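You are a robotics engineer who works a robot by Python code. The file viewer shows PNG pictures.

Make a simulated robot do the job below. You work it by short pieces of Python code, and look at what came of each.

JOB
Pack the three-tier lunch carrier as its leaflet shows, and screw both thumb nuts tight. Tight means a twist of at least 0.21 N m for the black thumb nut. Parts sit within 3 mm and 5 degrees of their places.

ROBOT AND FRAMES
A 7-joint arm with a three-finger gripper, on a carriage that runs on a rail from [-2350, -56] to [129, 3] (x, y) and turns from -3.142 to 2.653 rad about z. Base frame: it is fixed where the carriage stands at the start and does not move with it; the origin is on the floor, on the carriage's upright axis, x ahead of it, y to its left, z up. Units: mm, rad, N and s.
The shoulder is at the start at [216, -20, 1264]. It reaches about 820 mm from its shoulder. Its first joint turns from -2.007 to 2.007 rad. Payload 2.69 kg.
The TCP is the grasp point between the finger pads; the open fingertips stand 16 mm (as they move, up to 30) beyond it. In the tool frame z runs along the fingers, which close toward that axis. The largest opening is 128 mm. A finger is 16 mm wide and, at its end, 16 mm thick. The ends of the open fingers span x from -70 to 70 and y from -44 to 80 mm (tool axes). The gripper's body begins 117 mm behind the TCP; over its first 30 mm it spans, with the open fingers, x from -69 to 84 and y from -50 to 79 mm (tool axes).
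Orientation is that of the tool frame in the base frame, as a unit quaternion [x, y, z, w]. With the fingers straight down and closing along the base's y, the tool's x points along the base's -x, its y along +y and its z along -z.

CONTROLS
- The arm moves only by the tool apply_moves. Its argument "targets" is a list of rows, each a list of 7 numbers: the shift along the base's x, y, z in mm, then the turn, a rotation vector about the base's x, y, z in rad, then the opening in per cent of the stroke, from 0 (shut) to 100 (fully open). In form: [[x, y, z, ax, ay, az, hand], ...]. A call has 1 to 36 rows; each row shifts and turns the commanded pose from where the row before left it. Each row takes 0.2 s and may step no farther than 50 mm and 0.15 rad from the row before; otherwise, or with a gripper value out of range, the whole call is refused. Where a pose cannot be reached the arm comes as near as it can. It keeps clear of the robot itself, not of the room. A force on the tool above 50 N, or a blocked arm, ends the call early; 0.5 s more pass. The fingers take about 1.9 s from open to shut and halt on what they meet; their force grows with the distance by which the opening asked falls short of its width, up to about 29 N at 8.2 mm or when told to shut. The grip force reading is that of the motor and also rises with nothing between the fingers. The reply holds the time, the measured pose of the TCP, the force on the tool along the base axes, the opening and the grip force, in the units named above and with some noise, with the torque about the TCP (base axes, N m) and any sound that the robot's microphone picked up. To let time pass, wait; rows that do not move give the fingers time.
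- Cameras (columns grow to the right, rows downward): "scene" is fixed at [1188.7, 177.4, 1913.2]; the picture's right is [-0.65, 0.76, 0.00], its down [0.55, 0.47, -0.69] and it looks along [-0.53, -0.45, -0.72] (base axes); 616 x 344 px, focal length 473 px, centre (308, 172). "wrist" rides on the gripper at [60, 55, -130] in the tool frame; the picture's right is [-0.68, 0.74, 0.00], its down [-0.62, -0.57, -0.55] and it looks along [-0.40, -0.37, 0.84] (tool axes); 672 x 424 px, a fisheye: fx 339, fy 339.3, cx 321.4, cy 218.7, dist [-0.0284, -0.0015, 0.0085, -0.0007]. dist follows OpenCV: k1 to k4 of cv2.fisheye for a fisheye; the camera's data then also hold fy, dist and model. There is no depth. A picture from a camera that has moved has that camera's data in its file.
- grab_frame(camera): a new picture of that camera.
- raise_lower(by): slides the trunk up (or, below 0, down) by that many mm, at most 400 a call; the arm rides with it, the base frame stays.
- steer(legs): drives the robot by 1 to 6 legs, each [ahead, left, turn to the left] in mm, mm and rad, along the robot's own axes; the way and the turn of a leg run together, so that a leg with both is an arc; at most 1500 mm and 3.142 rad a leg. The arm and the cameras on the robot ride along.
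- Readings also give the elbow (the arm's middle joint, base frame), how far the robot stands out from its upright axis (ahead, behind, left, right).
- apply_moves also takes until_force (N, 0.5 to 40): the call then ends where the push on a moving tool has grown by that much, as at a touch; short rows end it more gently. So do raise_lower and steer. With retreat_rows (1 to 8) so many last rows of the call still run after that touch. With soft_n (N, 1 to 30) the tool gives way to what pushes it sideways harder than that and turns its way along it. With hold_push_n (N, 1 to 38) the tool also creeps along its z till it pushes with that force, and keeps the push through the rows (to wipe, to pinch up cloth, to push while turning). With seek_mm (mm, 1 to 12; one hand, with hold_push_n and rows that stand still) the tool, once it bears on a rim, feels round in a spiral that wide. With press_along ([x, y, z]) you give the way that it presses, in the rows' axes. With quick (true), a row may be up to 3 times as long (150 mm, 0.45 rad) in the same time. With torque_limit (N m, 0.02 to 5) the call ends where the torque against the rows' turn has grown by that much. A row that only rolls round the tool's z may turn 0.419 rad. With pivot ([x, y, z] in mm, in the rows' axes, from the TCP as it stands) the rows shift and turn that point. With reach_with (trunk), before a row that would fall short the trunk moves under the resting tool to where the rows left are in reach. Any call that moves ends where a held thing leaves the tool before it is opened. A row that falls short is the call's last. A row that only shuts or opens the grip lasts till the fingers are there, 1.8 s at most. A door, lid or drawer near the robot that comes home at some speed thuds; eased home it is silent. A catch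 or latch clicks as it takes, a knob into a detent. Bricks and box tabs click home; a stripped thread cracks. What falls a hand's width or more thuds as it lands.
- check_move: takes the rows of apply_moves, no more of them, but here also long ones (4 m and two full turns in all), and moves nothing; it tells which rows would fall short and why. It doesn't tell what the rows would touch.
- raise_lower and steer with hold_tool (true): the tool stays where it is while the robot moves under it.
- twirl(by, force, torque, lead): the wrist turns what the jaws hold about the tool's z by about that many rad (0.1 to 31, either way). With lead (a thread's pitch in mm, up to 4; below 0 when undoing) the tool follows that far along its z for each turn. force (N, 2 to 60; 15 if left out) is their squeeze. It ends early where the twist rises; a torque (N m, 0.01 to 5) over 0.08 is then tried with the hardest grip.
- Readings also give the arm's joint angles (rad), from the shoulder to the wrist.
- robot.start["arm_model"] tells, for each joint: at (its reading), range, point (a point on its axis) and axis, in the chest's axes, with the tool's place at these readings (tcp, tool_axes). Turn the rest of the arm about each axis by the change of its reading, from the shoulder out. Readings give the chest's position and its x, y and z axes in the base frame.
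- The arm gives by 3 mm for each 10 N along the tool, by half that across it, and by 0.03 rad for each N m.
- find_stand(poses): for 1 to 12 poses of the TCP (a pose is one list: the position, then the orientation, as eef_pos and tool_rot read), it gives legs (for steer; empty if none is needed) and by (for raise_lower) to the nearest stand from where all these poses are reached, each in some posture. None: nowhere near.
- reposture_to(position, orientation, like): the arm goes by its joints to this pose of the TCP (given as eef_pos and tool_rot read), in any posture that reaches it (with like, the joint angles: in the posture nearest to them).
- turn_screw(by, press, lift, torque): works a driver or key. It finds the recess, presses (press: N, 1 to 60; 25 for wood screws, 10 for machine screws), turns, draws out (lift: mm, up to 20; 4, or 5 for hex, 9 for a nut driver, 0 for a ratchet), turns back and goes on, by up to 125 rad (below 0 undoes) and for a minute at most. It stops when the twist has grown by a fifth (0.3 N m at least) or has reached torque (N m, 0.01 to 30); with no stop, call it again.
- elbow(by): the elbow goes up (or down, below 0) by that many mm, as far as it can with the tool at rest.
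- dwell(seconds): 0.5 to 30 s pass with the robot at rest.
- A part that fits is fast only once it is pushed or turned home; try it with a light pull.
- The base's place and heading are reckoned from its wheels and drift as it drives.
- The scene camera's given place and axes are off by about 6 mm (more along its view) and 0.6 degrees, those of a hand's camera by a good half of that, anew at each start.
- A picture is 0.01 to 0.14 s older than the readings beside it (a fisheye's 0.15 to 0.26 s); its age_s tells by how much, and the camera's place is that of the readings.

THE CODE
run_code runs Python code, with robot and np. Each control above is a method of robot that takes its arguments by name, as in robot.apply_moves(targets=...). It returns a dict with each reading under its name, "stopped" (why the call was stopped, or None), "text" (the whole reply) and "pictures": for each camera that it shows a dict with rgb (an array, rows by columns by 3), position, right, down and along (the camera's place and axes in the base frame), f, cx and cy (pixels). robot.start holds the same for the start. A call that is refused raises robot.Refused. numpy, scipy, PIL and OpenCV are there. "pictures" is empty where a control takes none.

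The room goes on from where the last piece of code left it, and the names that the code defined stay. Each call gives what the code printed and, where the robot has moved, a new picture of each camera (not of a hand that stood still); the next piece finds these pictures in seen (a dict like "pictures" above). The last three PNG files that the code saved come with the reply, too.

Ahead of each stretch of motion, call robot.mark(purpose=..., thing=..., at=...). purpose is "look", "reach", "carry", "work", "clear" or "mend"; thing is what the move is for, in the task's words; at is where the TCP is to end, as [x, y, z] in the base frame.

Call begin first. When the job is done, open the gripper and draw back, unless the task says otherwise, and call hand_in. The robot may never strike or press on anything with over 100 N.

Request:
begin()

```text
The code runs in /workdir/runs/start0.
time_s: 0.0
eef_pos: [591.3, 6.4, 1131.5]
tool_rot: [0.001, 1.0, 0.0, 0.0]
contact_force: [-0.2, 1.0, -0.4]
moment: [-0.02, 0.0, 0.0]
gripper_width: 128.0
finger_force: 0.0
joint angles: [0.126, -0.194, 0.497, 1.703, -0.298, 1.103, -0.23]
elbow: [381.9, -6.7, 1520.7]
trunk travel left (down, up): [-901.0, 89.0]
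robot x, y, heading: [1.7, -1.7, 0.0]
stands out: [672.0, 2563.0, 236.0, 218.0]
chest position: [-0.7, -0.0, 1284.8]
chest axes: [[1.0, 0.0, 0.0], [0.0, 1.0, 0.0], [0.0, 0.0, 1.0]]
at 0 s; pictures: scene, wrist
```

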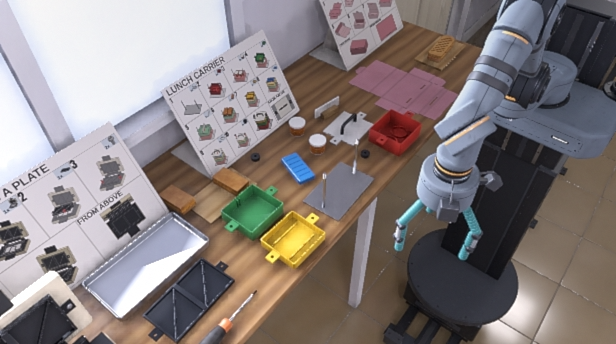

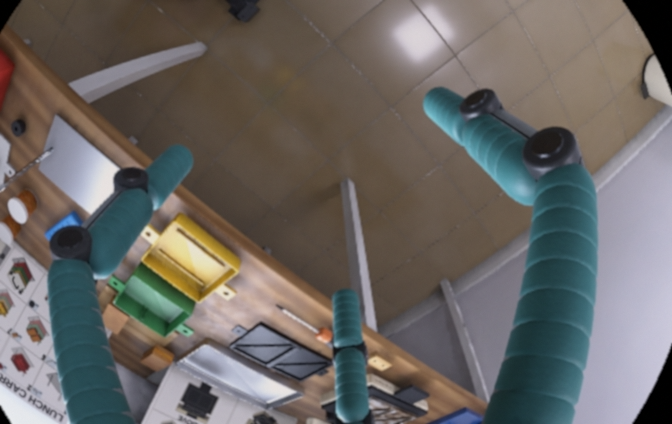

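```python
import cv2, json
from PIL import Image
s=robot.start
for k,v in s.items():
    if k!='pictures': print(k, v)
for c,p in s['pictures'].items():
    print(c,{k:v for k,v in p.items() if k!='rgb'})
def save(name,img,scale=1,crop=None,interp=cv2.INTER_CUBIC):
    if crop is not None:
        x0,y0,x1,y1=crop; img=img[y0:y1,x0:x1]
    img=cv2.resize(np.ascontiguousarray(img),None,fx=scale,fy=scale,interpolation=interp)
    Image.fromarray(np.clip(img,0,255).astype(np.uint8)).save(name)
fr=[robot.grab_frame(camera='scene') for i in range(8)]
print(fr[0].keys(), fr[0]['text'])
sc=np.mean([f['pictures']['scene']['rgb'].astype(np.float32) for f in fr],axis=0)
save('a.png',sc,7,(150,20,320,180))
save('b.png',sc,5,(190,80,440,280))
save('c.png',sc,2.5)
```

```text
stopped None
text time_s: 0.0
eef_pos: [591.3, 6.4, 1131.5]
tool_rot: [0.001, 1.0, 0.0, 0.0]
contact_force: [-0.2, 1.0, -0.4]
moment: [-0.02, 0.0, 0.0]
gripper_width: 128.0
finger_force: 0.0
joint angles: [0.126, -0.194, 0.497, 1.703, -0.298, 1.103, -0.23]
elbow: [381.9, -6.7, 1520.7]
trunk travel left (down, up): [-901.0, 89.0]
robot x, y, heading: [1.7, -1.7, 0.0]
stands out: [672.0, 2563.0, 236.0, 218.0]
chest position: [-0.7, -0.0, 1284.8]
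chest axes: [[1.0, 0.0, 0.0], [0.0, 1.0, 0.0], [0.0, 0.0, 1.0]]
time_s 0.0
eef_pos [591.3, 6.4, 1131.5]
tool_rot [0.001, 1.0, 0.0, 0.0]
contact_force [-0.2, 1.0, -0.4]
moment [-0.02, 0.0, 0.0]
gripper_width 128.0
finger_force 0.0
joint angles [0.126, -0.194, 0.497, 1.703, -0.298, 1.103, -0.23]
elbow [381.9, -6.7, 1520.7]
trunk travel left (down, up) [-901.0, 89.0]
robot x, y, heading [1.7, -1.7, 0.0]
stands out [672.0, 2563.0, 236.0, 218.0]
chest position [-0.7, -0.0, 1284.8]
chest axes [[1.0, 0.0, 0.0], [0.0, 1.0, 0.0], [0.0, 0.0, 1.0]]
arm_model {'at': [0.12601, -0.19356, 0.49672, 1.70274, -0.29863, 1.1034, -0.23108], 'range': [[-1.95477, 1.95477], [-2.35619, 2.35619], [-0.31416, 2.70526], [0.03491, 2.56563], [-2.86234, 2.86234], [-2.86234, 2.86234], [-3.00197, 3.00197]], 'point': [[60.0, 0.0, -100.0], [215.8, -19.7, -20.0], [215.8, -19.7, 0.0], [383.1, -8.4, 235.8], [463.9, -2.9, 220.3], [591.8, 5.7, 127.1], [591.8, 5.7, 57.1]], 'axis': [[0.0, 0.0, -1.0], [0.0, 0.0, -1.0], [-0.0675, 0.9977, 0.0], [-0.0675, 0.9977, 0.0], [0.807, 0.0546, -0.588], [0.1983, 0.8429, -0.5001], [0.0, 0.0, -1.0]], 'slides': [False, False, False, False, False, False, False], 'tcp': [591.8, 5.7, -152.9], 'tool_axes': [[-1.0, 0.0001, 0.0], [0.0001, 1.0, 0.0], [0.0, 0.0, -1.0]]}
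scene {'position': array([1188.7,  177.4, 1913.2]), 'right': array([-0.6498,  0.7601,  0.    ]), 'down': array([ 0.5485,  0.4689, -0.6923]), 'along': array([-0.5262, -0.4498, -0.7216]), 'f': 472.6, 'cx': 308.0, 'cy': 172.0, 'age_s': 0.042}
wrist {'position': array([ 532.4,   60.6, 1259. ]), 'right': array([ 0.6769,  0.736 , -0.0009]), 'down': array([ 0.6158, -0.5657,  0.5485]), 'along': array([ 0.4032, -0.3719, -0.8362]), 'f': 339.0, 'cx': 321.4, 'cy': 218.7, 'fy': 339.3, 'dist': array([-0.0284, -0.0015,  0.0085, -0.0007]), 'model': 'fisheye', 'age_s': 0.24}
dict_keys(['stopped', 'text', 'taken', 'pictures']) taken
at 0 s; pictures: a.png, b.png, c.png
```

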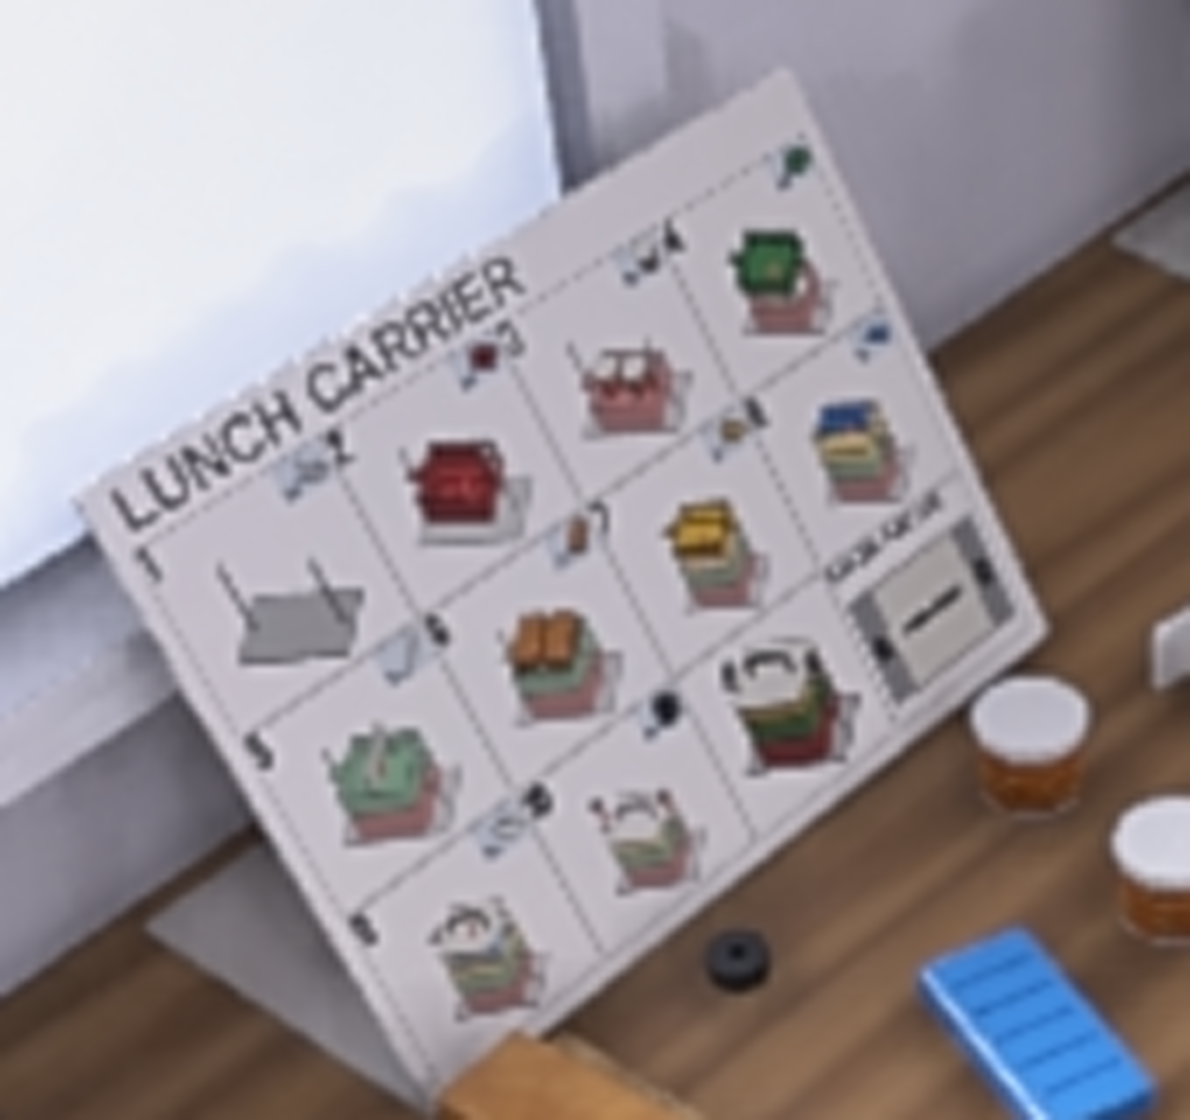

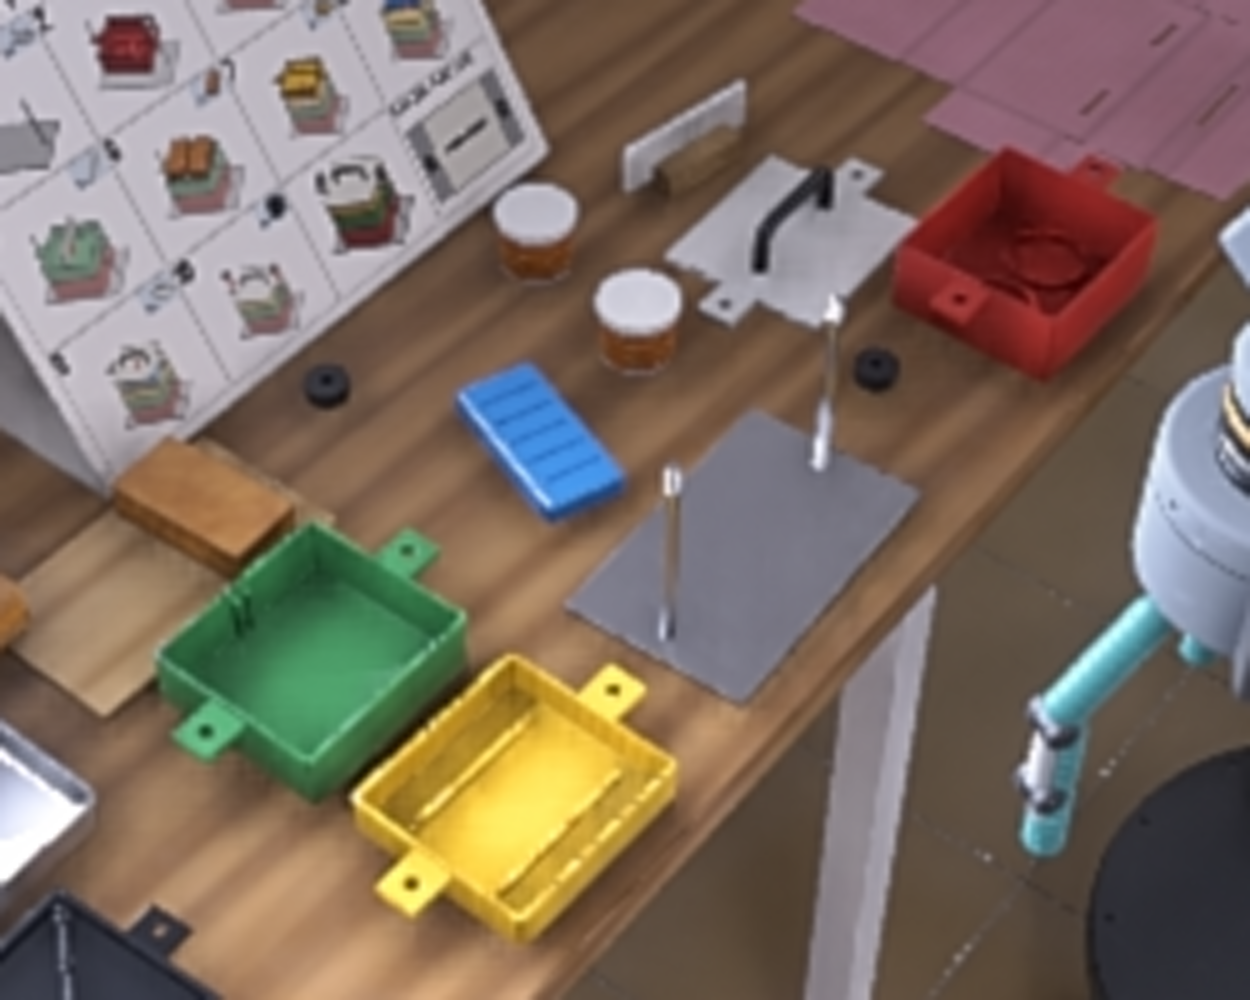

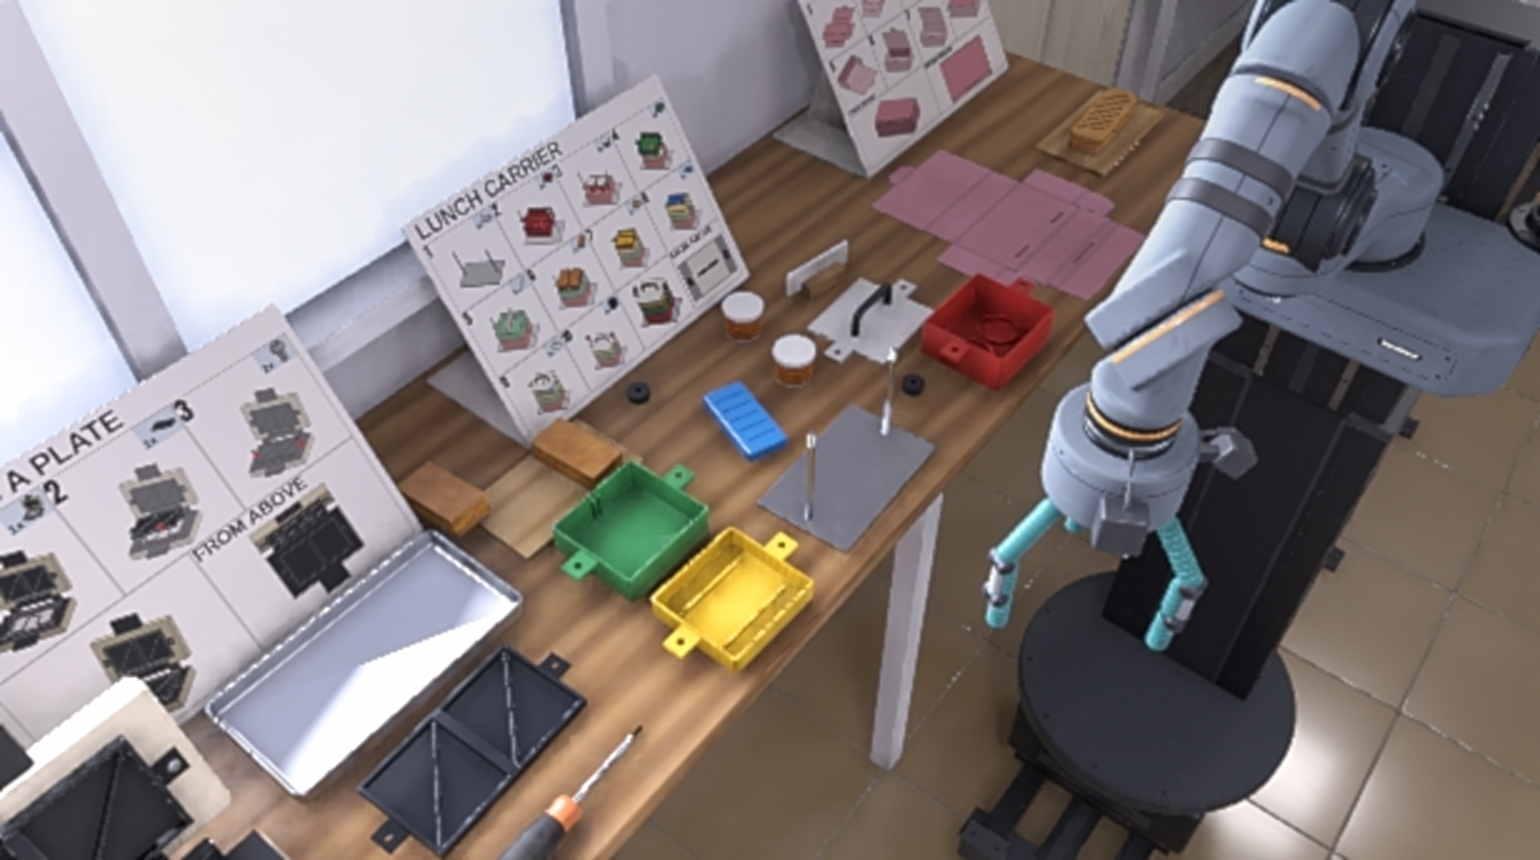

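```python
from scipy.spatial.transform import Rotation as R
from scipy.optimize import least_squares
np.set_printoptions(precision=3,suppress=True,linewidth=160)
def grab(cam,n=6):
    fs=[robot.grab_frame(camera=cam)['pictures'][cam] for i in range(n)]
    p=dict(fs[-1]); p['rgb']=np.mean([f['rgb'].astype(np.float32) for f in fs],axis=0)
    for k in ['position','right','down','along']:
        p[k]=np.mean([f[k] for f in fs],axis=0)
    return p
def camR(p):
    M=np.array([p['right'],p['down'],p['along']],float)
    U,S,V=np.linalg.svd(M); return U@V
def proj(p,X):
    X=np.atleast_2d(np.array(X,float)); c=(X-p['position'])@camR(p).T
    if p.get('model')=='fisheye':
        r=np.hypot(c[:,0],c[:,1]); th=np.arctan2(r,c[:,2]); k=p['dist']
        td=th*(1+k[0]*th**2+k[1]*th**4+k[2]*th**6+k[3]*th**8); s=td/np.maximum(r,1e-9)
        return np.c_[p['cx']+p['f']*c[:,0]*s,p['cy']+p['fy']*c[:,1]*s]
    return np.c_[p['cx']+p['f']*c[:,0]/c[:,2],p['cy']+p['f']*c[:,1]/c[:,2]]
def ray(p,uv):
    uv=np.atleast_2d(np.array(uv,float))
    if p.get('model')=='fisheye':
        x=(uv[:,0]-p['cx'])/p['f']; y=(uv[:,1]-p['cy'])/p['fy']; td=np.hypot(x,y); th=td.copy(); k=p['dist']
        for i in range(20): th=td/(1+k[0]*th**2+k[1]*th**4+k[2]*th**6+k[3]*th**8)
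        s=np.sin(th)/np.maximum(td,1e-9); c=np.c_[x*s,y*s,np.cos(th)]
    else:
        c=np.c_[(uv[:,0]-p['cx'])/p['f'],(uv[:,1]-p['cy'])/p['f'],np.ones(len(uv))]; c/=np.linalg.norm(c,axis=1)[:,None]
    return c@camR(p)
def onz(p,uv,z):
    d=ray(p,uv); t=(z-p['position'][2])/d[:,2]; return p['position']+d*t[:,None]
def tri(*obs):
    A=np.zeros((3,3));b=np.zeros(3);L=[]
    for p,uv in obs:
        d=ray(p,uv)[0]; M=np.eye(3)-np.outer(d,d); A+=M;b+=M@p['position'];L.append((M,p['position']))
    X=np.linalg.solve(A,b); return X,[round(float(np.linalg.norm(M@(X-o))),2) for M,o in L]
def view(name,p,crop=None,scale=4,pts=None,lines=None,grid=10,gain=1.0,gamma=1.0):
    img=p['rgb'].astype(np.float32); H,W=img.shape[:2]
    x0,y0,x1,y1=crop if crop else (0,0,W,H)
    x0=max(0,int(x0));y0=max(0,int(y0));x1=min(W,int(x1));y1=min(H,int(y1))
    im=cv2.resize(np.ascontiguousarray(img[y0:y1,x0:x1]),None,fx=scale,fy=scale,interpolation=cv2.INTER_CUBIC)
    im=np.ascontiguousarray((255*np.clip(im*gain/255,0,1)**gamma).astype(np.uint8))
    T=lambda u,v:(int(round(((u-x0+.5)*scale-.5)*16)),int(round(((v-y0+.5)*scale-.5)*16)))
    if grid:
        for u in range((x0//grid+1)*grid,x1,grid):
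            X=T(u,0)[0]//16; cv2.line(im,(X,0),(X,8),(255,255,0),1); cv2.putText(im,str(u),(X-12,20),0,0.38,(255,255,0),1)
        for v in range((y0//grid+1)*grid,y1,grid):
            Y=T(0,v)[1]//16; cv2.line(im,(0,Y),(8,Y),(255,255,0),1); cv2.putText(im,str(v),(10,Y+4),0,0.38,(255,255,0),1)
    if lines is not None:
        for l in lines:
            q=proj(p,l); cv2.polylines(im,[np.array([T(*a) for a in q],np.int32)],False,(255,0,255),1,cv2.LINE_AA,4)
    if pts is not None:
        for u,v in pts: cv2.circle(im,T(u,v),32,(0,255,255),-1,cv2.LINE_AA,4)
    Image.fromarray(im).save(name)
S0=grab('scene',16); W0=grab('wrist',16)
view('a.png',W0,(0,90,260,390),5)
view('b.png',S0,(210,160,340,275),10)
```

```text
at 0 s; pictures: a.png, b.png
```

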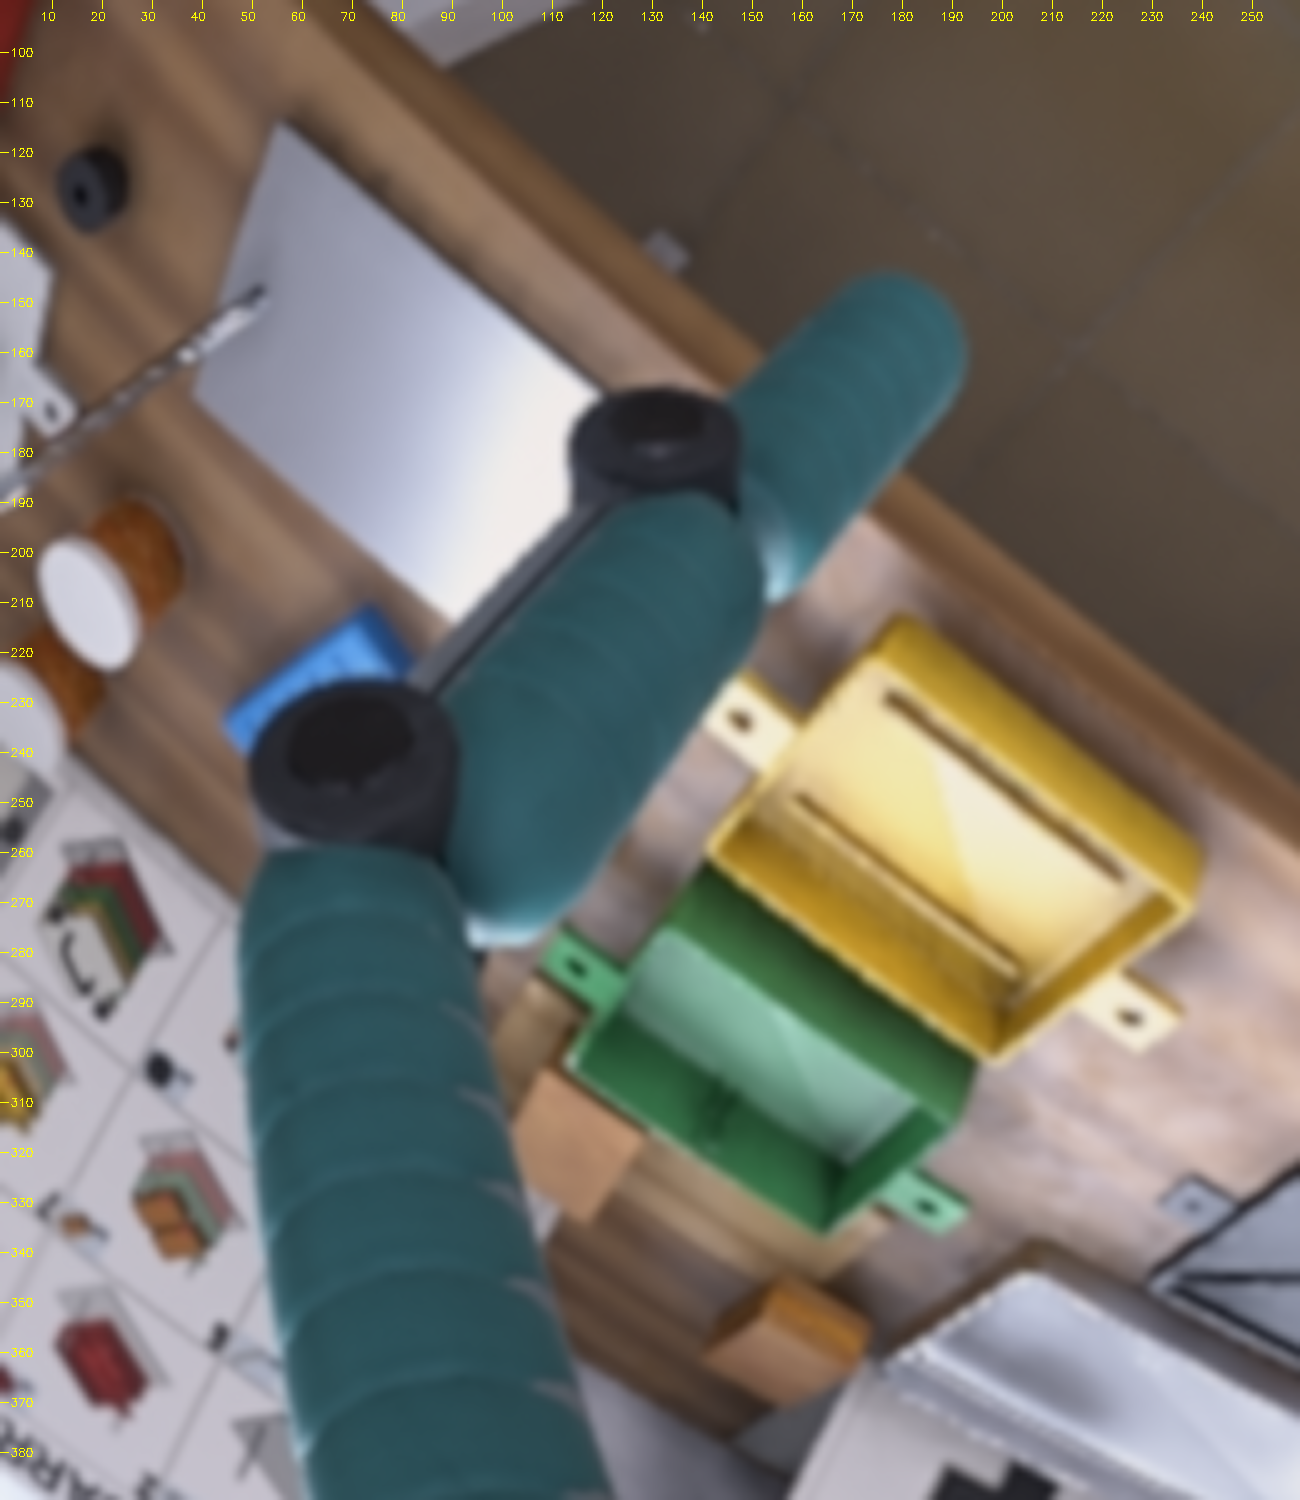

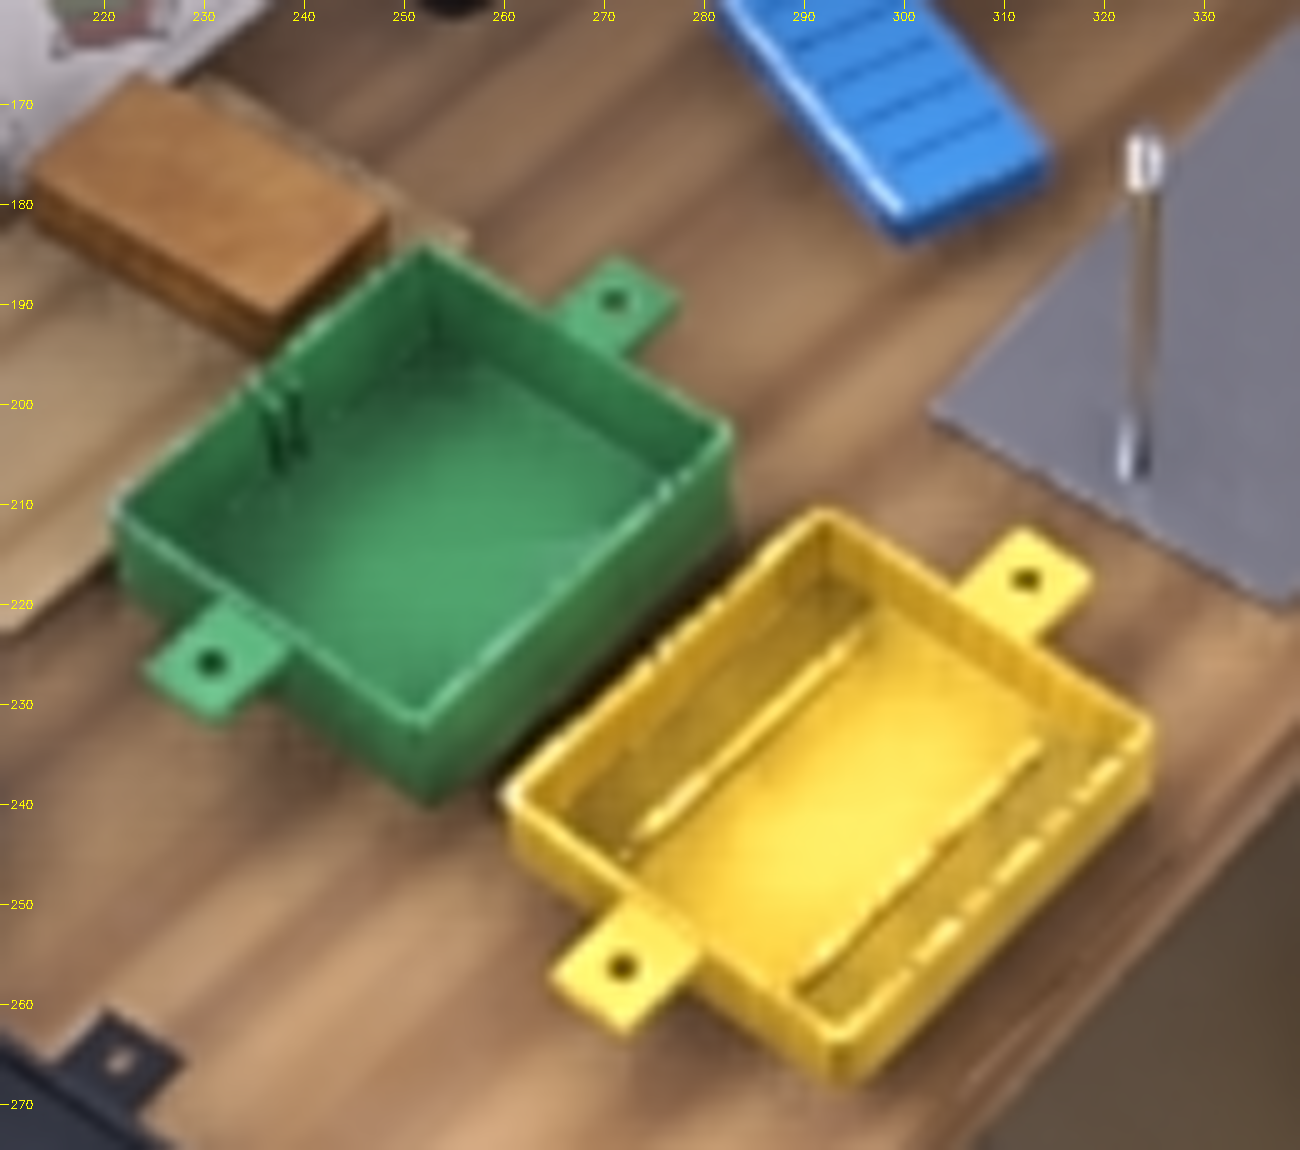

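```python
def px(X,Y,crop,scale): return ((X+.5)/scale-.5+crop[0],(Y+.5)/scale-.5+crop[1])
w=lambda X,Y:px(X,Y,(0,90),5); s1=lambda X,Y:px(X,Y,(210,160),10); s2=lambda X,Y:px(X,Y,(190,80),5)
pairs={'Yh1':(w(740,720),s1(1025,579)),'Yh2':(w(1130,1017),s1(622,967)),'Gh1':(w(576,968),s1(614,300)),'Gh2':(w(927,1206),s1(211,662)),
'Yc1':(w(708,850),s1(822,508)),'Yc2':(w(995,1065),s1(503,795)),'Yc3':(w(1196,908),s1(840,1042)),'Yc4':(w(872,650),s1(1155,725)),
'P1':(w(280,118),s2(919,492)),'P2':(w(190,398),s2(757,408)),'nut':(w(80,193),s2(876,362)),'rodb':(w(258,293),s2(820,466)),'lidh':(w(51,411),s2(724,303)),'pot':(w(89,603),s2(638,299))}
for k,(a,b) in pairs.items(): print(k,*tri((W0,a),(S0,b)))
view('a.png',S0,(280,85,430,185),9)
```

```text
Yh1 [ 553.73  -349.148  860.618] [5.6, 5.6]
Yh2 [ 722.35  -344.26   865.669] [4.59, 4.59]
Gh1 [ 559.595 -503.541  872.644] [4.44, 4.44]
Gh2 [ 728.649 -493.409  876.457] [3.91, 3.91]
Yc1 [ 572.825 -409.174  862.458] [5.34, 5.34]
Yc2 [ 704.037 -406.304  866.386] [4.61, 4.61]
Yc3 [ 704.27  -283.072  869.198] [5.42, 5.42]
Yc4 [ 571.953 -286.287  864.68 ] [6.47, 6.47]
P1 [ 283.895 -325.113  819.622] [6.23, 6.23]
P2 [ 301.55  -442.019  834.979] [4.26, 4.26]
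nut [ 211.512 -412.55   828.87 ] [4.31, 4.31]
rodb [ 309.981 -384.115  826.443] [4.56, 4.56]
lidh [ 223.467 -530.493  820.873] [3.63, 3.63]
pot [ 298.53  -545.393  866.769] [4.22, 4.22]
at 0 s; pictures: a.png
```

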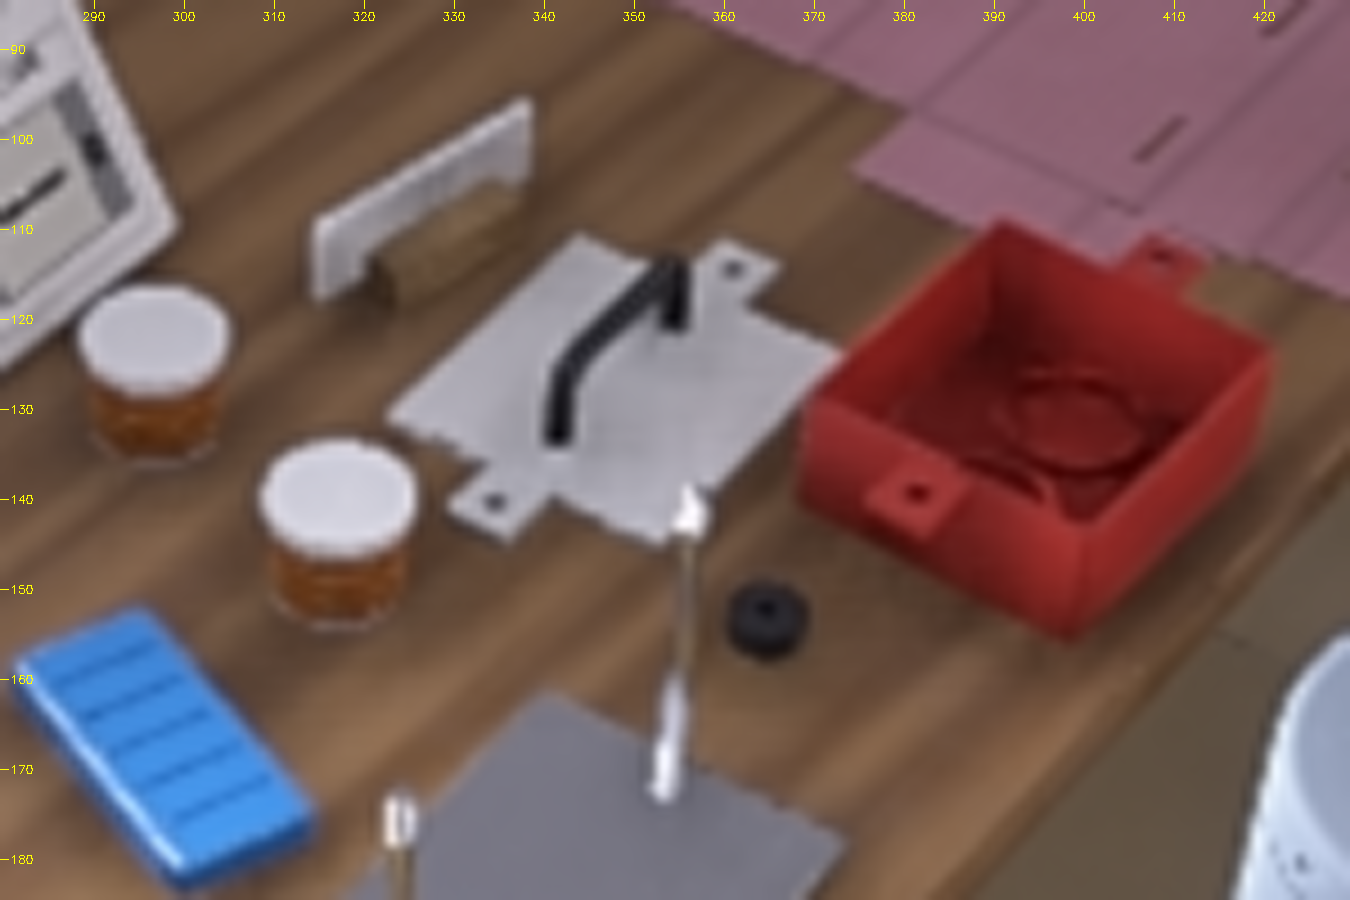

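```python
ZT=822
s3=lambda X,Y:px(X,Y,(280,85),9); s4=lambda X,Y:px(X,Y,(0,0),2.5); s5=lambda X,Y:px(X,Y,(150,20),7)
L={'Rh1':(s3(1160,258),55),'Rh2':(s3(918,492),55),'Rc1':(s3(1000,215),55),'Rc2':(s3(800,397),55),'Rc3':(s3(1082,535),55),'Rc4':(s3(1280,345),55),'Rb3':(s3(1068,645),0),
'Lh1':(s3(733,268),4),'Lh2':(s3(494,501),4),'nut1':(s3(767,608),12),'nut2':(s2(327,379),12),'pot1':(s3(338,495),44),'pot2':(s3(153,335),44),
'div1':(s3(318,225),40),'div2':(s3(527,100),40),'div1b':(s3(320,300),3),'rod1':(s3(663,795),4),'rod2':(s1(1135,472),4),'rod1t':(s3(690,485),165),'rod2t':(s1(1145,125),165),
'ice1':(s2(458,395),16),'ice2':(s2(527,362),16),'ice3':(s2(626,478),16),'ice4':(s2(552,510),16),
'sw1a':(s1(25,170),26),'sw1b':(s1(140,70),26),'sw1c':(s1(390,212),26),'sw1d':(s1(270,315),26),'sw2':(s4(444,490),26),
'leaf_bl':(s2(107,490),0),'leaf_br':(s2(550,150),0),'P1':(s2(919,492),4),'P2':(s2(757,408),4),'P3':(s2(565,602),4),'P4':(s2(740,700),4),'edge1':(s2(520,1000),0),'edge2':(s2(1200,260),0)}
for k,(uv,h) in L.items(): print(k,onz(S0,uv,ZT+h)[0])
def ortho(name,p,x0,x1,y0,y1,z,res=1.0,grid=50,lines=None,gain=1.0,gamma=1.0):
    xs=np.arange(x0,x1,res); ys=np.arange(y1,y0,-res); X,Y=np.meshgrid(xs,ys)
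    uv=proj(p,np.c_[X.ravel(),Y.ravel(),np.full(X.size,z)]).reshape(X.shape+(2,)).astype(np.float32)
    im=cv2.remap(p['rgb'].astype(np.float32),uv[...,0],uv[...,1],cv2.INTER_CUBIC)
    im=np.ascontiguousarray((255*np.clip(im*gain/255,0,1)**gamma).astype(np.uint8))
    for x in np.arange(np.ceil(x0/grid)*grid,x1,grid):
        u=int((x-x0)/res); cv2.line(im,(u,0),(u,8),(255,255,0)); cv2.putText(im,'%d'%x,(u-12,20),0,.38,(255,255,0))
    for y in np.arange(np.ceil(y0/grid)*grid,y1,grid):
        v=int((y1-y)/res); cv2.line(im,(0,v),(8,v),(255,255,0)); cv2.putText(im,'%d'%y,(10,v+4),0,.38,(255,255,0))
    if lines is not None:
        for l in lines:
            l=np.array(l); cv2.polylines(im,[np.round(np.c_[(l[:,0]-x0)/res,(y1-l[:,1])/res]*16).astype(np.int32)],False,(255,0,255),1,cv2.LINE_AA,4)
    if name: Image.fromarray(im).save(name)
    return im
ortho('a.png',S0,-100,900,-900,-200,ZT,0.75)
view('b.png',W0,None,2,grid=50)
view('c.png',S0,(380,140,520,275),8)
```

```text
Rh1 [  -5.7   -387.736  877.   ]
Rh2 [ 165.124 -382.626  877.   ]
Rc1 [  12.157 -448.984  877.   ]
Rc2 [ 150.171 -445.473  877.   ]
Rc3 [ 145.947 -325.03   877.   ]
Rc4 [   8.987 -325.918  877.   ]
Rb3 [ 144.247 -323.1    822.   ]
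Lh1 [  52.228 -542.363  826.   ]
Lh2 [ 223.266 -529.346  826.   ]
nut1 [ 210.978 -412.087  834.   ]
nut2 [ 457.245 -676.223  834.   ]
pot1 [ 293.261 -548.666  866.   ]
pot2 [ 269.607 -659.768  866.   ]
div1 [ 174.169 -657.884  862.   ]
div2 [  57.492 -645.123  862.   ]
div1b [ 174.285 -656.239  825.   ]
rod1 [ 305.36  -388.402  826.   ]
rod2 [ 475.768 -373.086  826.   ]
rod1t [ 318.966 -381.205  987.   ]
rod2t [ 485.117 -366.717  987.   ]
ice1 [ 415.335 -597.976  838.   ]
ice2 [ 363.172 -584.504  838.   ]
ice3 [ 401.358 -467.635  838.   ]
ice4 [ 451.988 -484.923  838.   ]
sw1a [ 619.722 -699.649  848.   ]
sw1b [ 567.118 -704.854  848.   ]
sw1c [ 558.771 -601.115  848.   ]
sw1d [ 611.889 -598.349  848.   ]
sw2 [ 739.417 -719.074  848.   ]
leaf_bl [ 611.043 -720.13   822.   ]
leaf_br [ 172.16  -732.078  822.   ]
P1 [ 281.949 -326.748  826.   ]
P2 [ 288.919 -450.273  826.   ]
P3 [ 495.441 -436.659  826.   ]
P4 [ 485.731 -310.325  826.   ]
edge1 [ 715.181 -277.131  822.   ]
edge2 [ -30.762 -307.463  822.   ]
at 0 s; pictures: a.png, b.png, c.png
```

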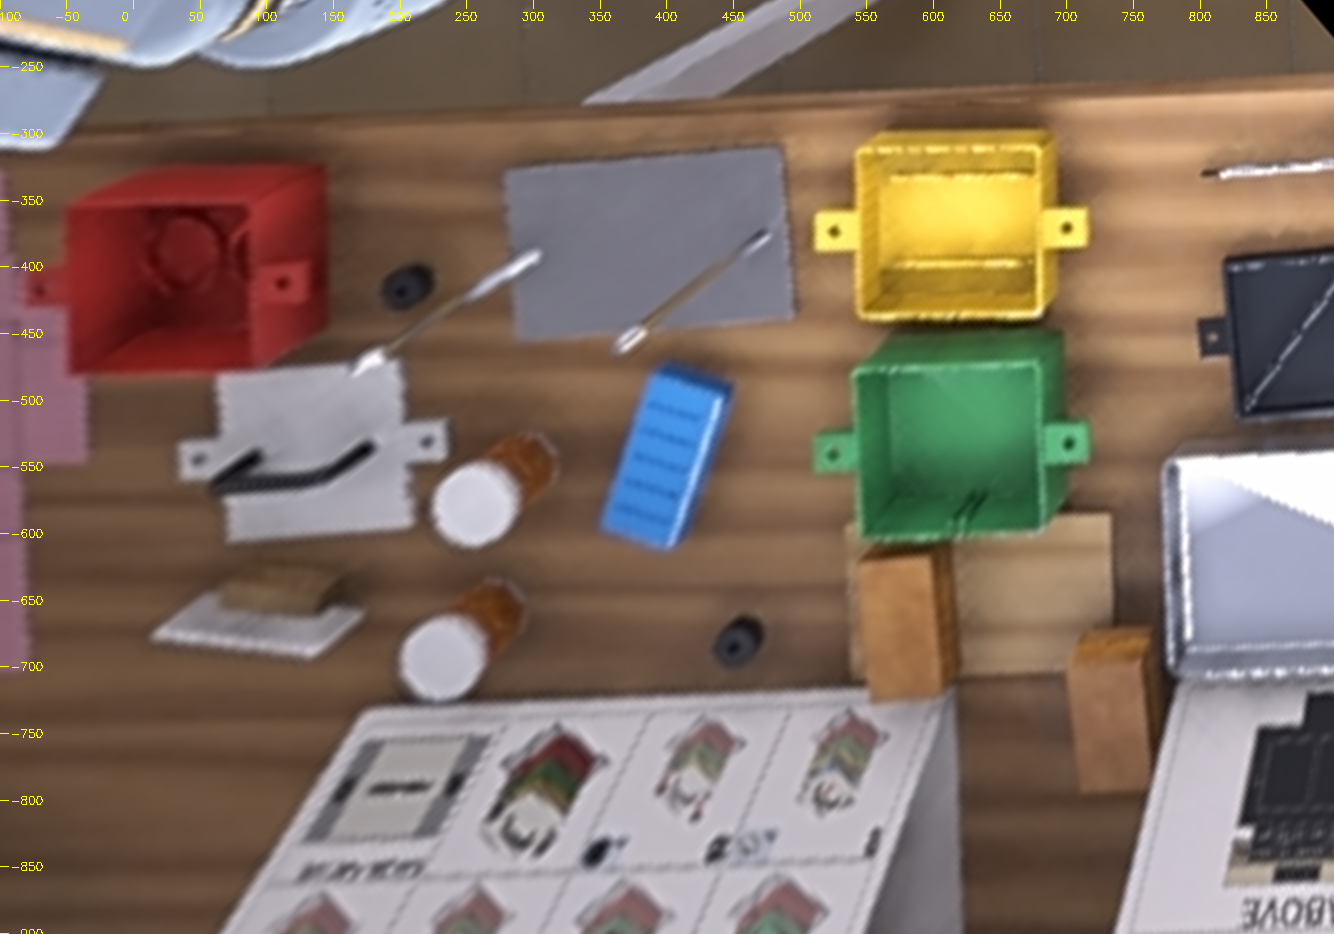

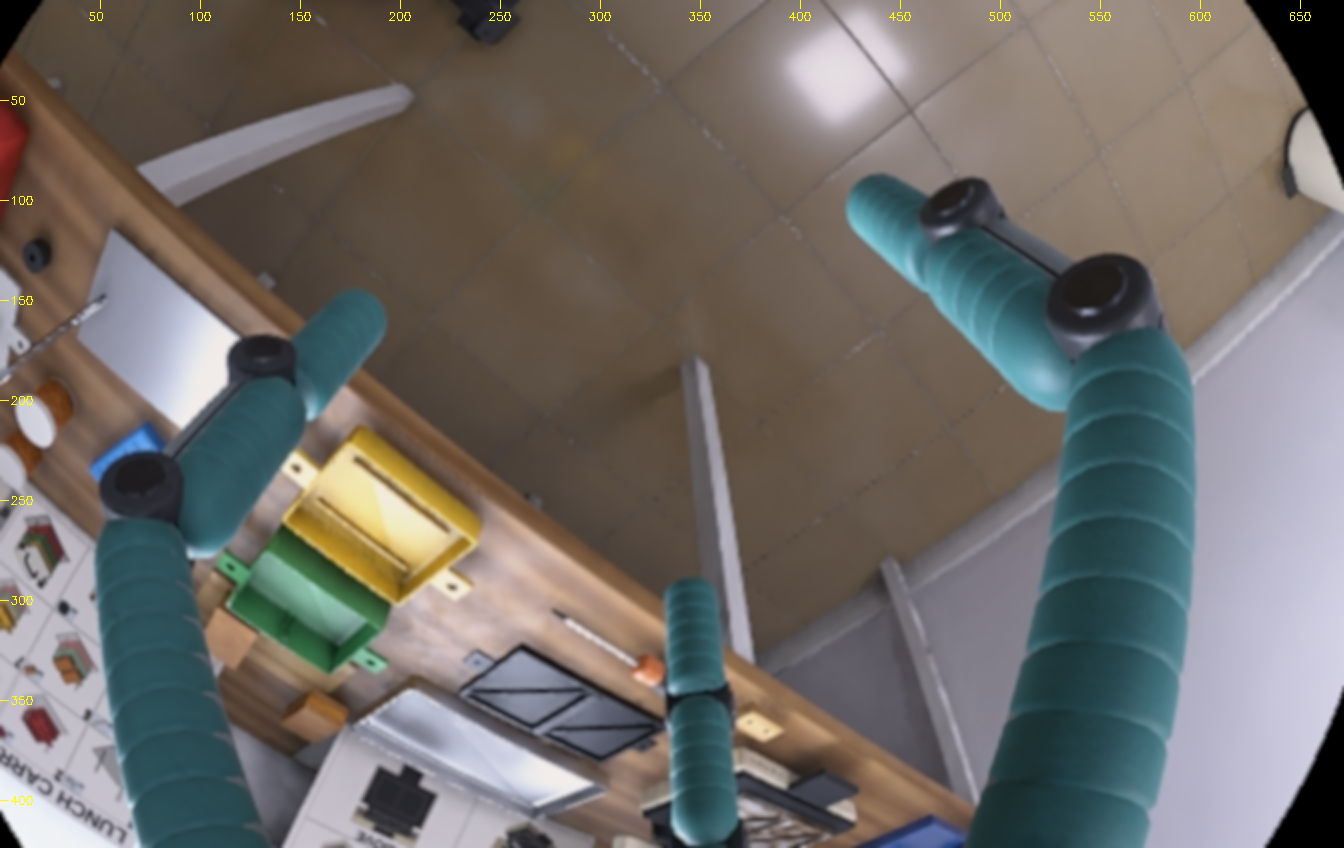

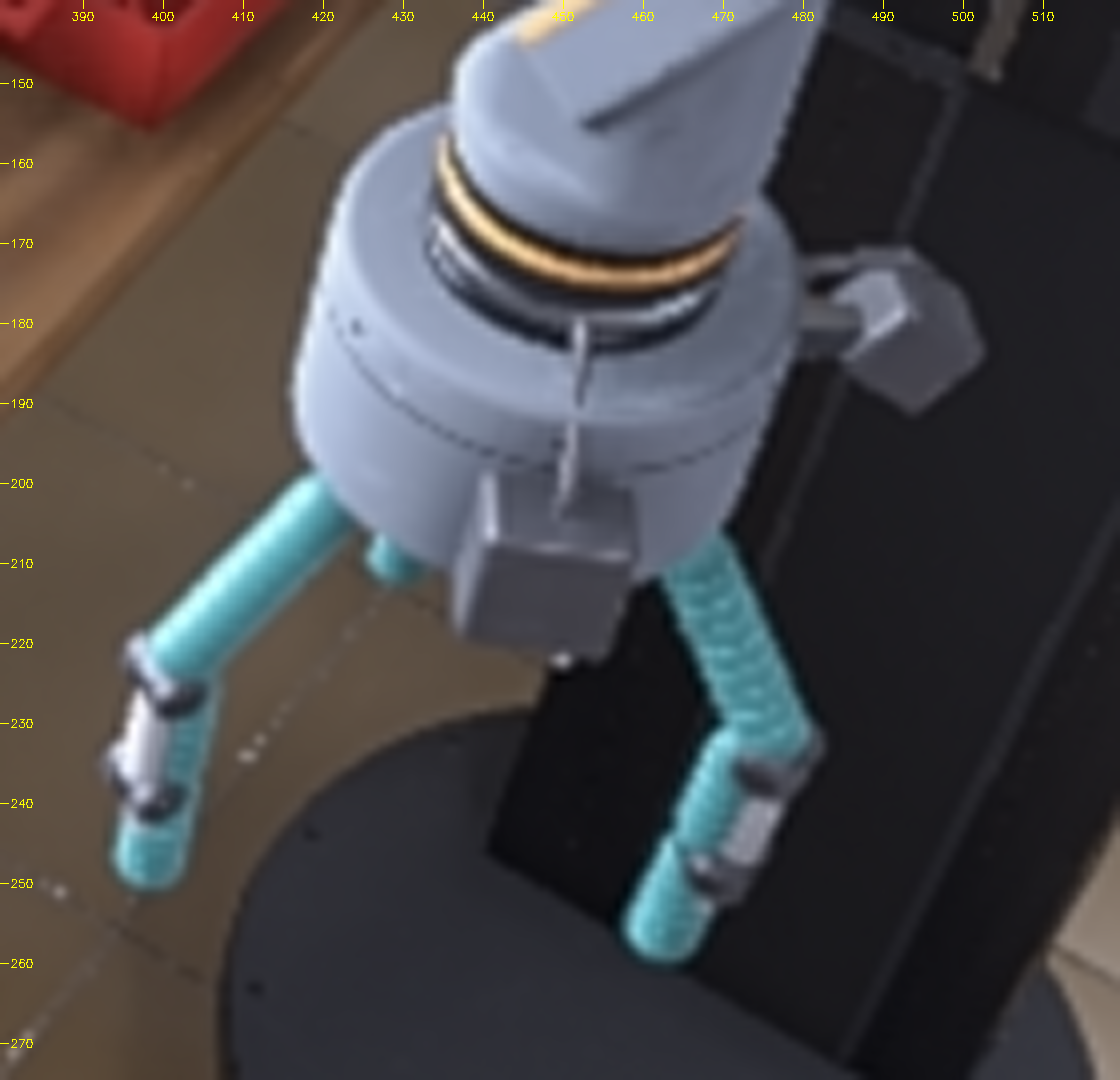

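```python
R0=R.from_quat([0,1,0,0])
def ori(yaw=0,tilt=0,az=0):
    # yaw about z (deg); tilt (deg): fingers lean toward azimuth az
    a=np.radians(az); ax=np.array([np.sin(a),-np.cos(a),0])
    return R.from_rotvec(ax*np.radians(tilt))*R.from_euler('z',yaw,degrees=True)*R0
print(ori(0,20,0).apply([0,0,1]))
def pose(p,r): return [float(x) for x in p]+[float(x) for x in r.as_quat()]
T={'red':([78,-325,880],ori()),'frame':([390,-322,880],ori()),'frameup':([390,-322,1040],ori()),'pot1':([293,-548,870],ori()),'pot2':([270,-660,870],ori()),'green':([644,-437,870],ori()),'div':([116,-651,870],ori()),
'sw1':([589,-650,855],ori()),'sw1t':([589,-650,855],ori(0,15,-55)),'sw2':([739,-719,855],ori()),'sw2t30':([739,-719,855],ori(0,30,-50)),'sw2t45':([739,-719,855],ori(0,45,-50)),'sw2t55':([739,-719,855],ori(0,55,-50)),'nut2':([457,-676,855],ori()),'yel':([638,-285,860],ori())}
for k,(p,r) in T.items():
    print(k,robot.find_stand(poses=[pose(p,r)])['text'])
```

```text
[ 0.342  0.    -0.94 ]
red legs: []
by: 0.0
frame legs: []
by: 0.0
frameup legs: []
by: 0.0
pot1 legs: [[17.7, 0.4, 0.0], [0.0, 0.0, -0.524]]
by: -100.0
pot2 legs: [[126.6, 3.0, 0.0], [0.0, 0.0, -1.047]]
by: -100.0
green legs: [[126.6, 3.0, 0.0], [0.0, 0.0, -0.524]]
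by: -100.0
div legs: [[0.0, 0.0, -1.047]]
by: -100.0
sw1 legs: None
by: None
sw1t legs: [[126.6, 3.0, 0.0], [0.0, 0.0, -1.047]]
by: -100.0
sw2 legs: None
by: None
sw2t30 legs: None
by: None
sw2t45 legs: None
by: None
sw2t55 legs: [[126.6, 3.0, 0.0], [0.0, 0.0, -0.524]]
by: -200.0
nut2 legs: None
by: None
yel legs: [[126.6, 3.0, 0.0]]
by: 0.0
at 0 s; pictures: scene, wrist
```

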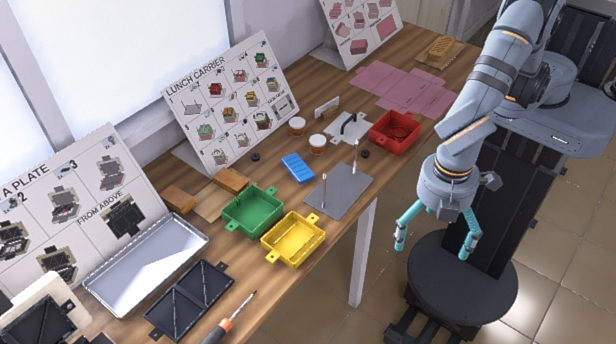

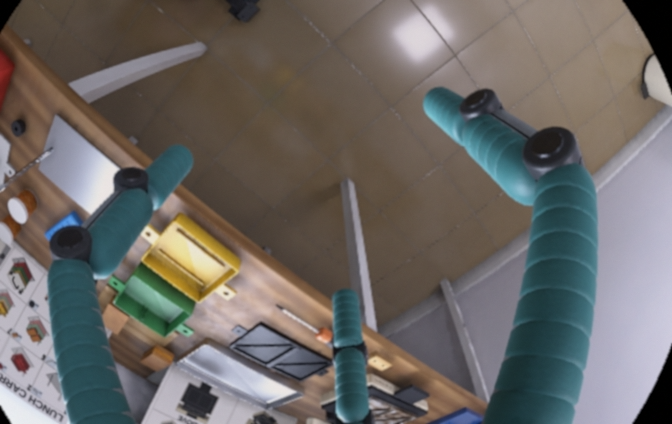

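```python
view('a.png',S0,(140,140,260,240),10)
view('b.png',W0,(90,290,210,400),10)
```

```text
at 0 s; pictures: a.png, b.png
```

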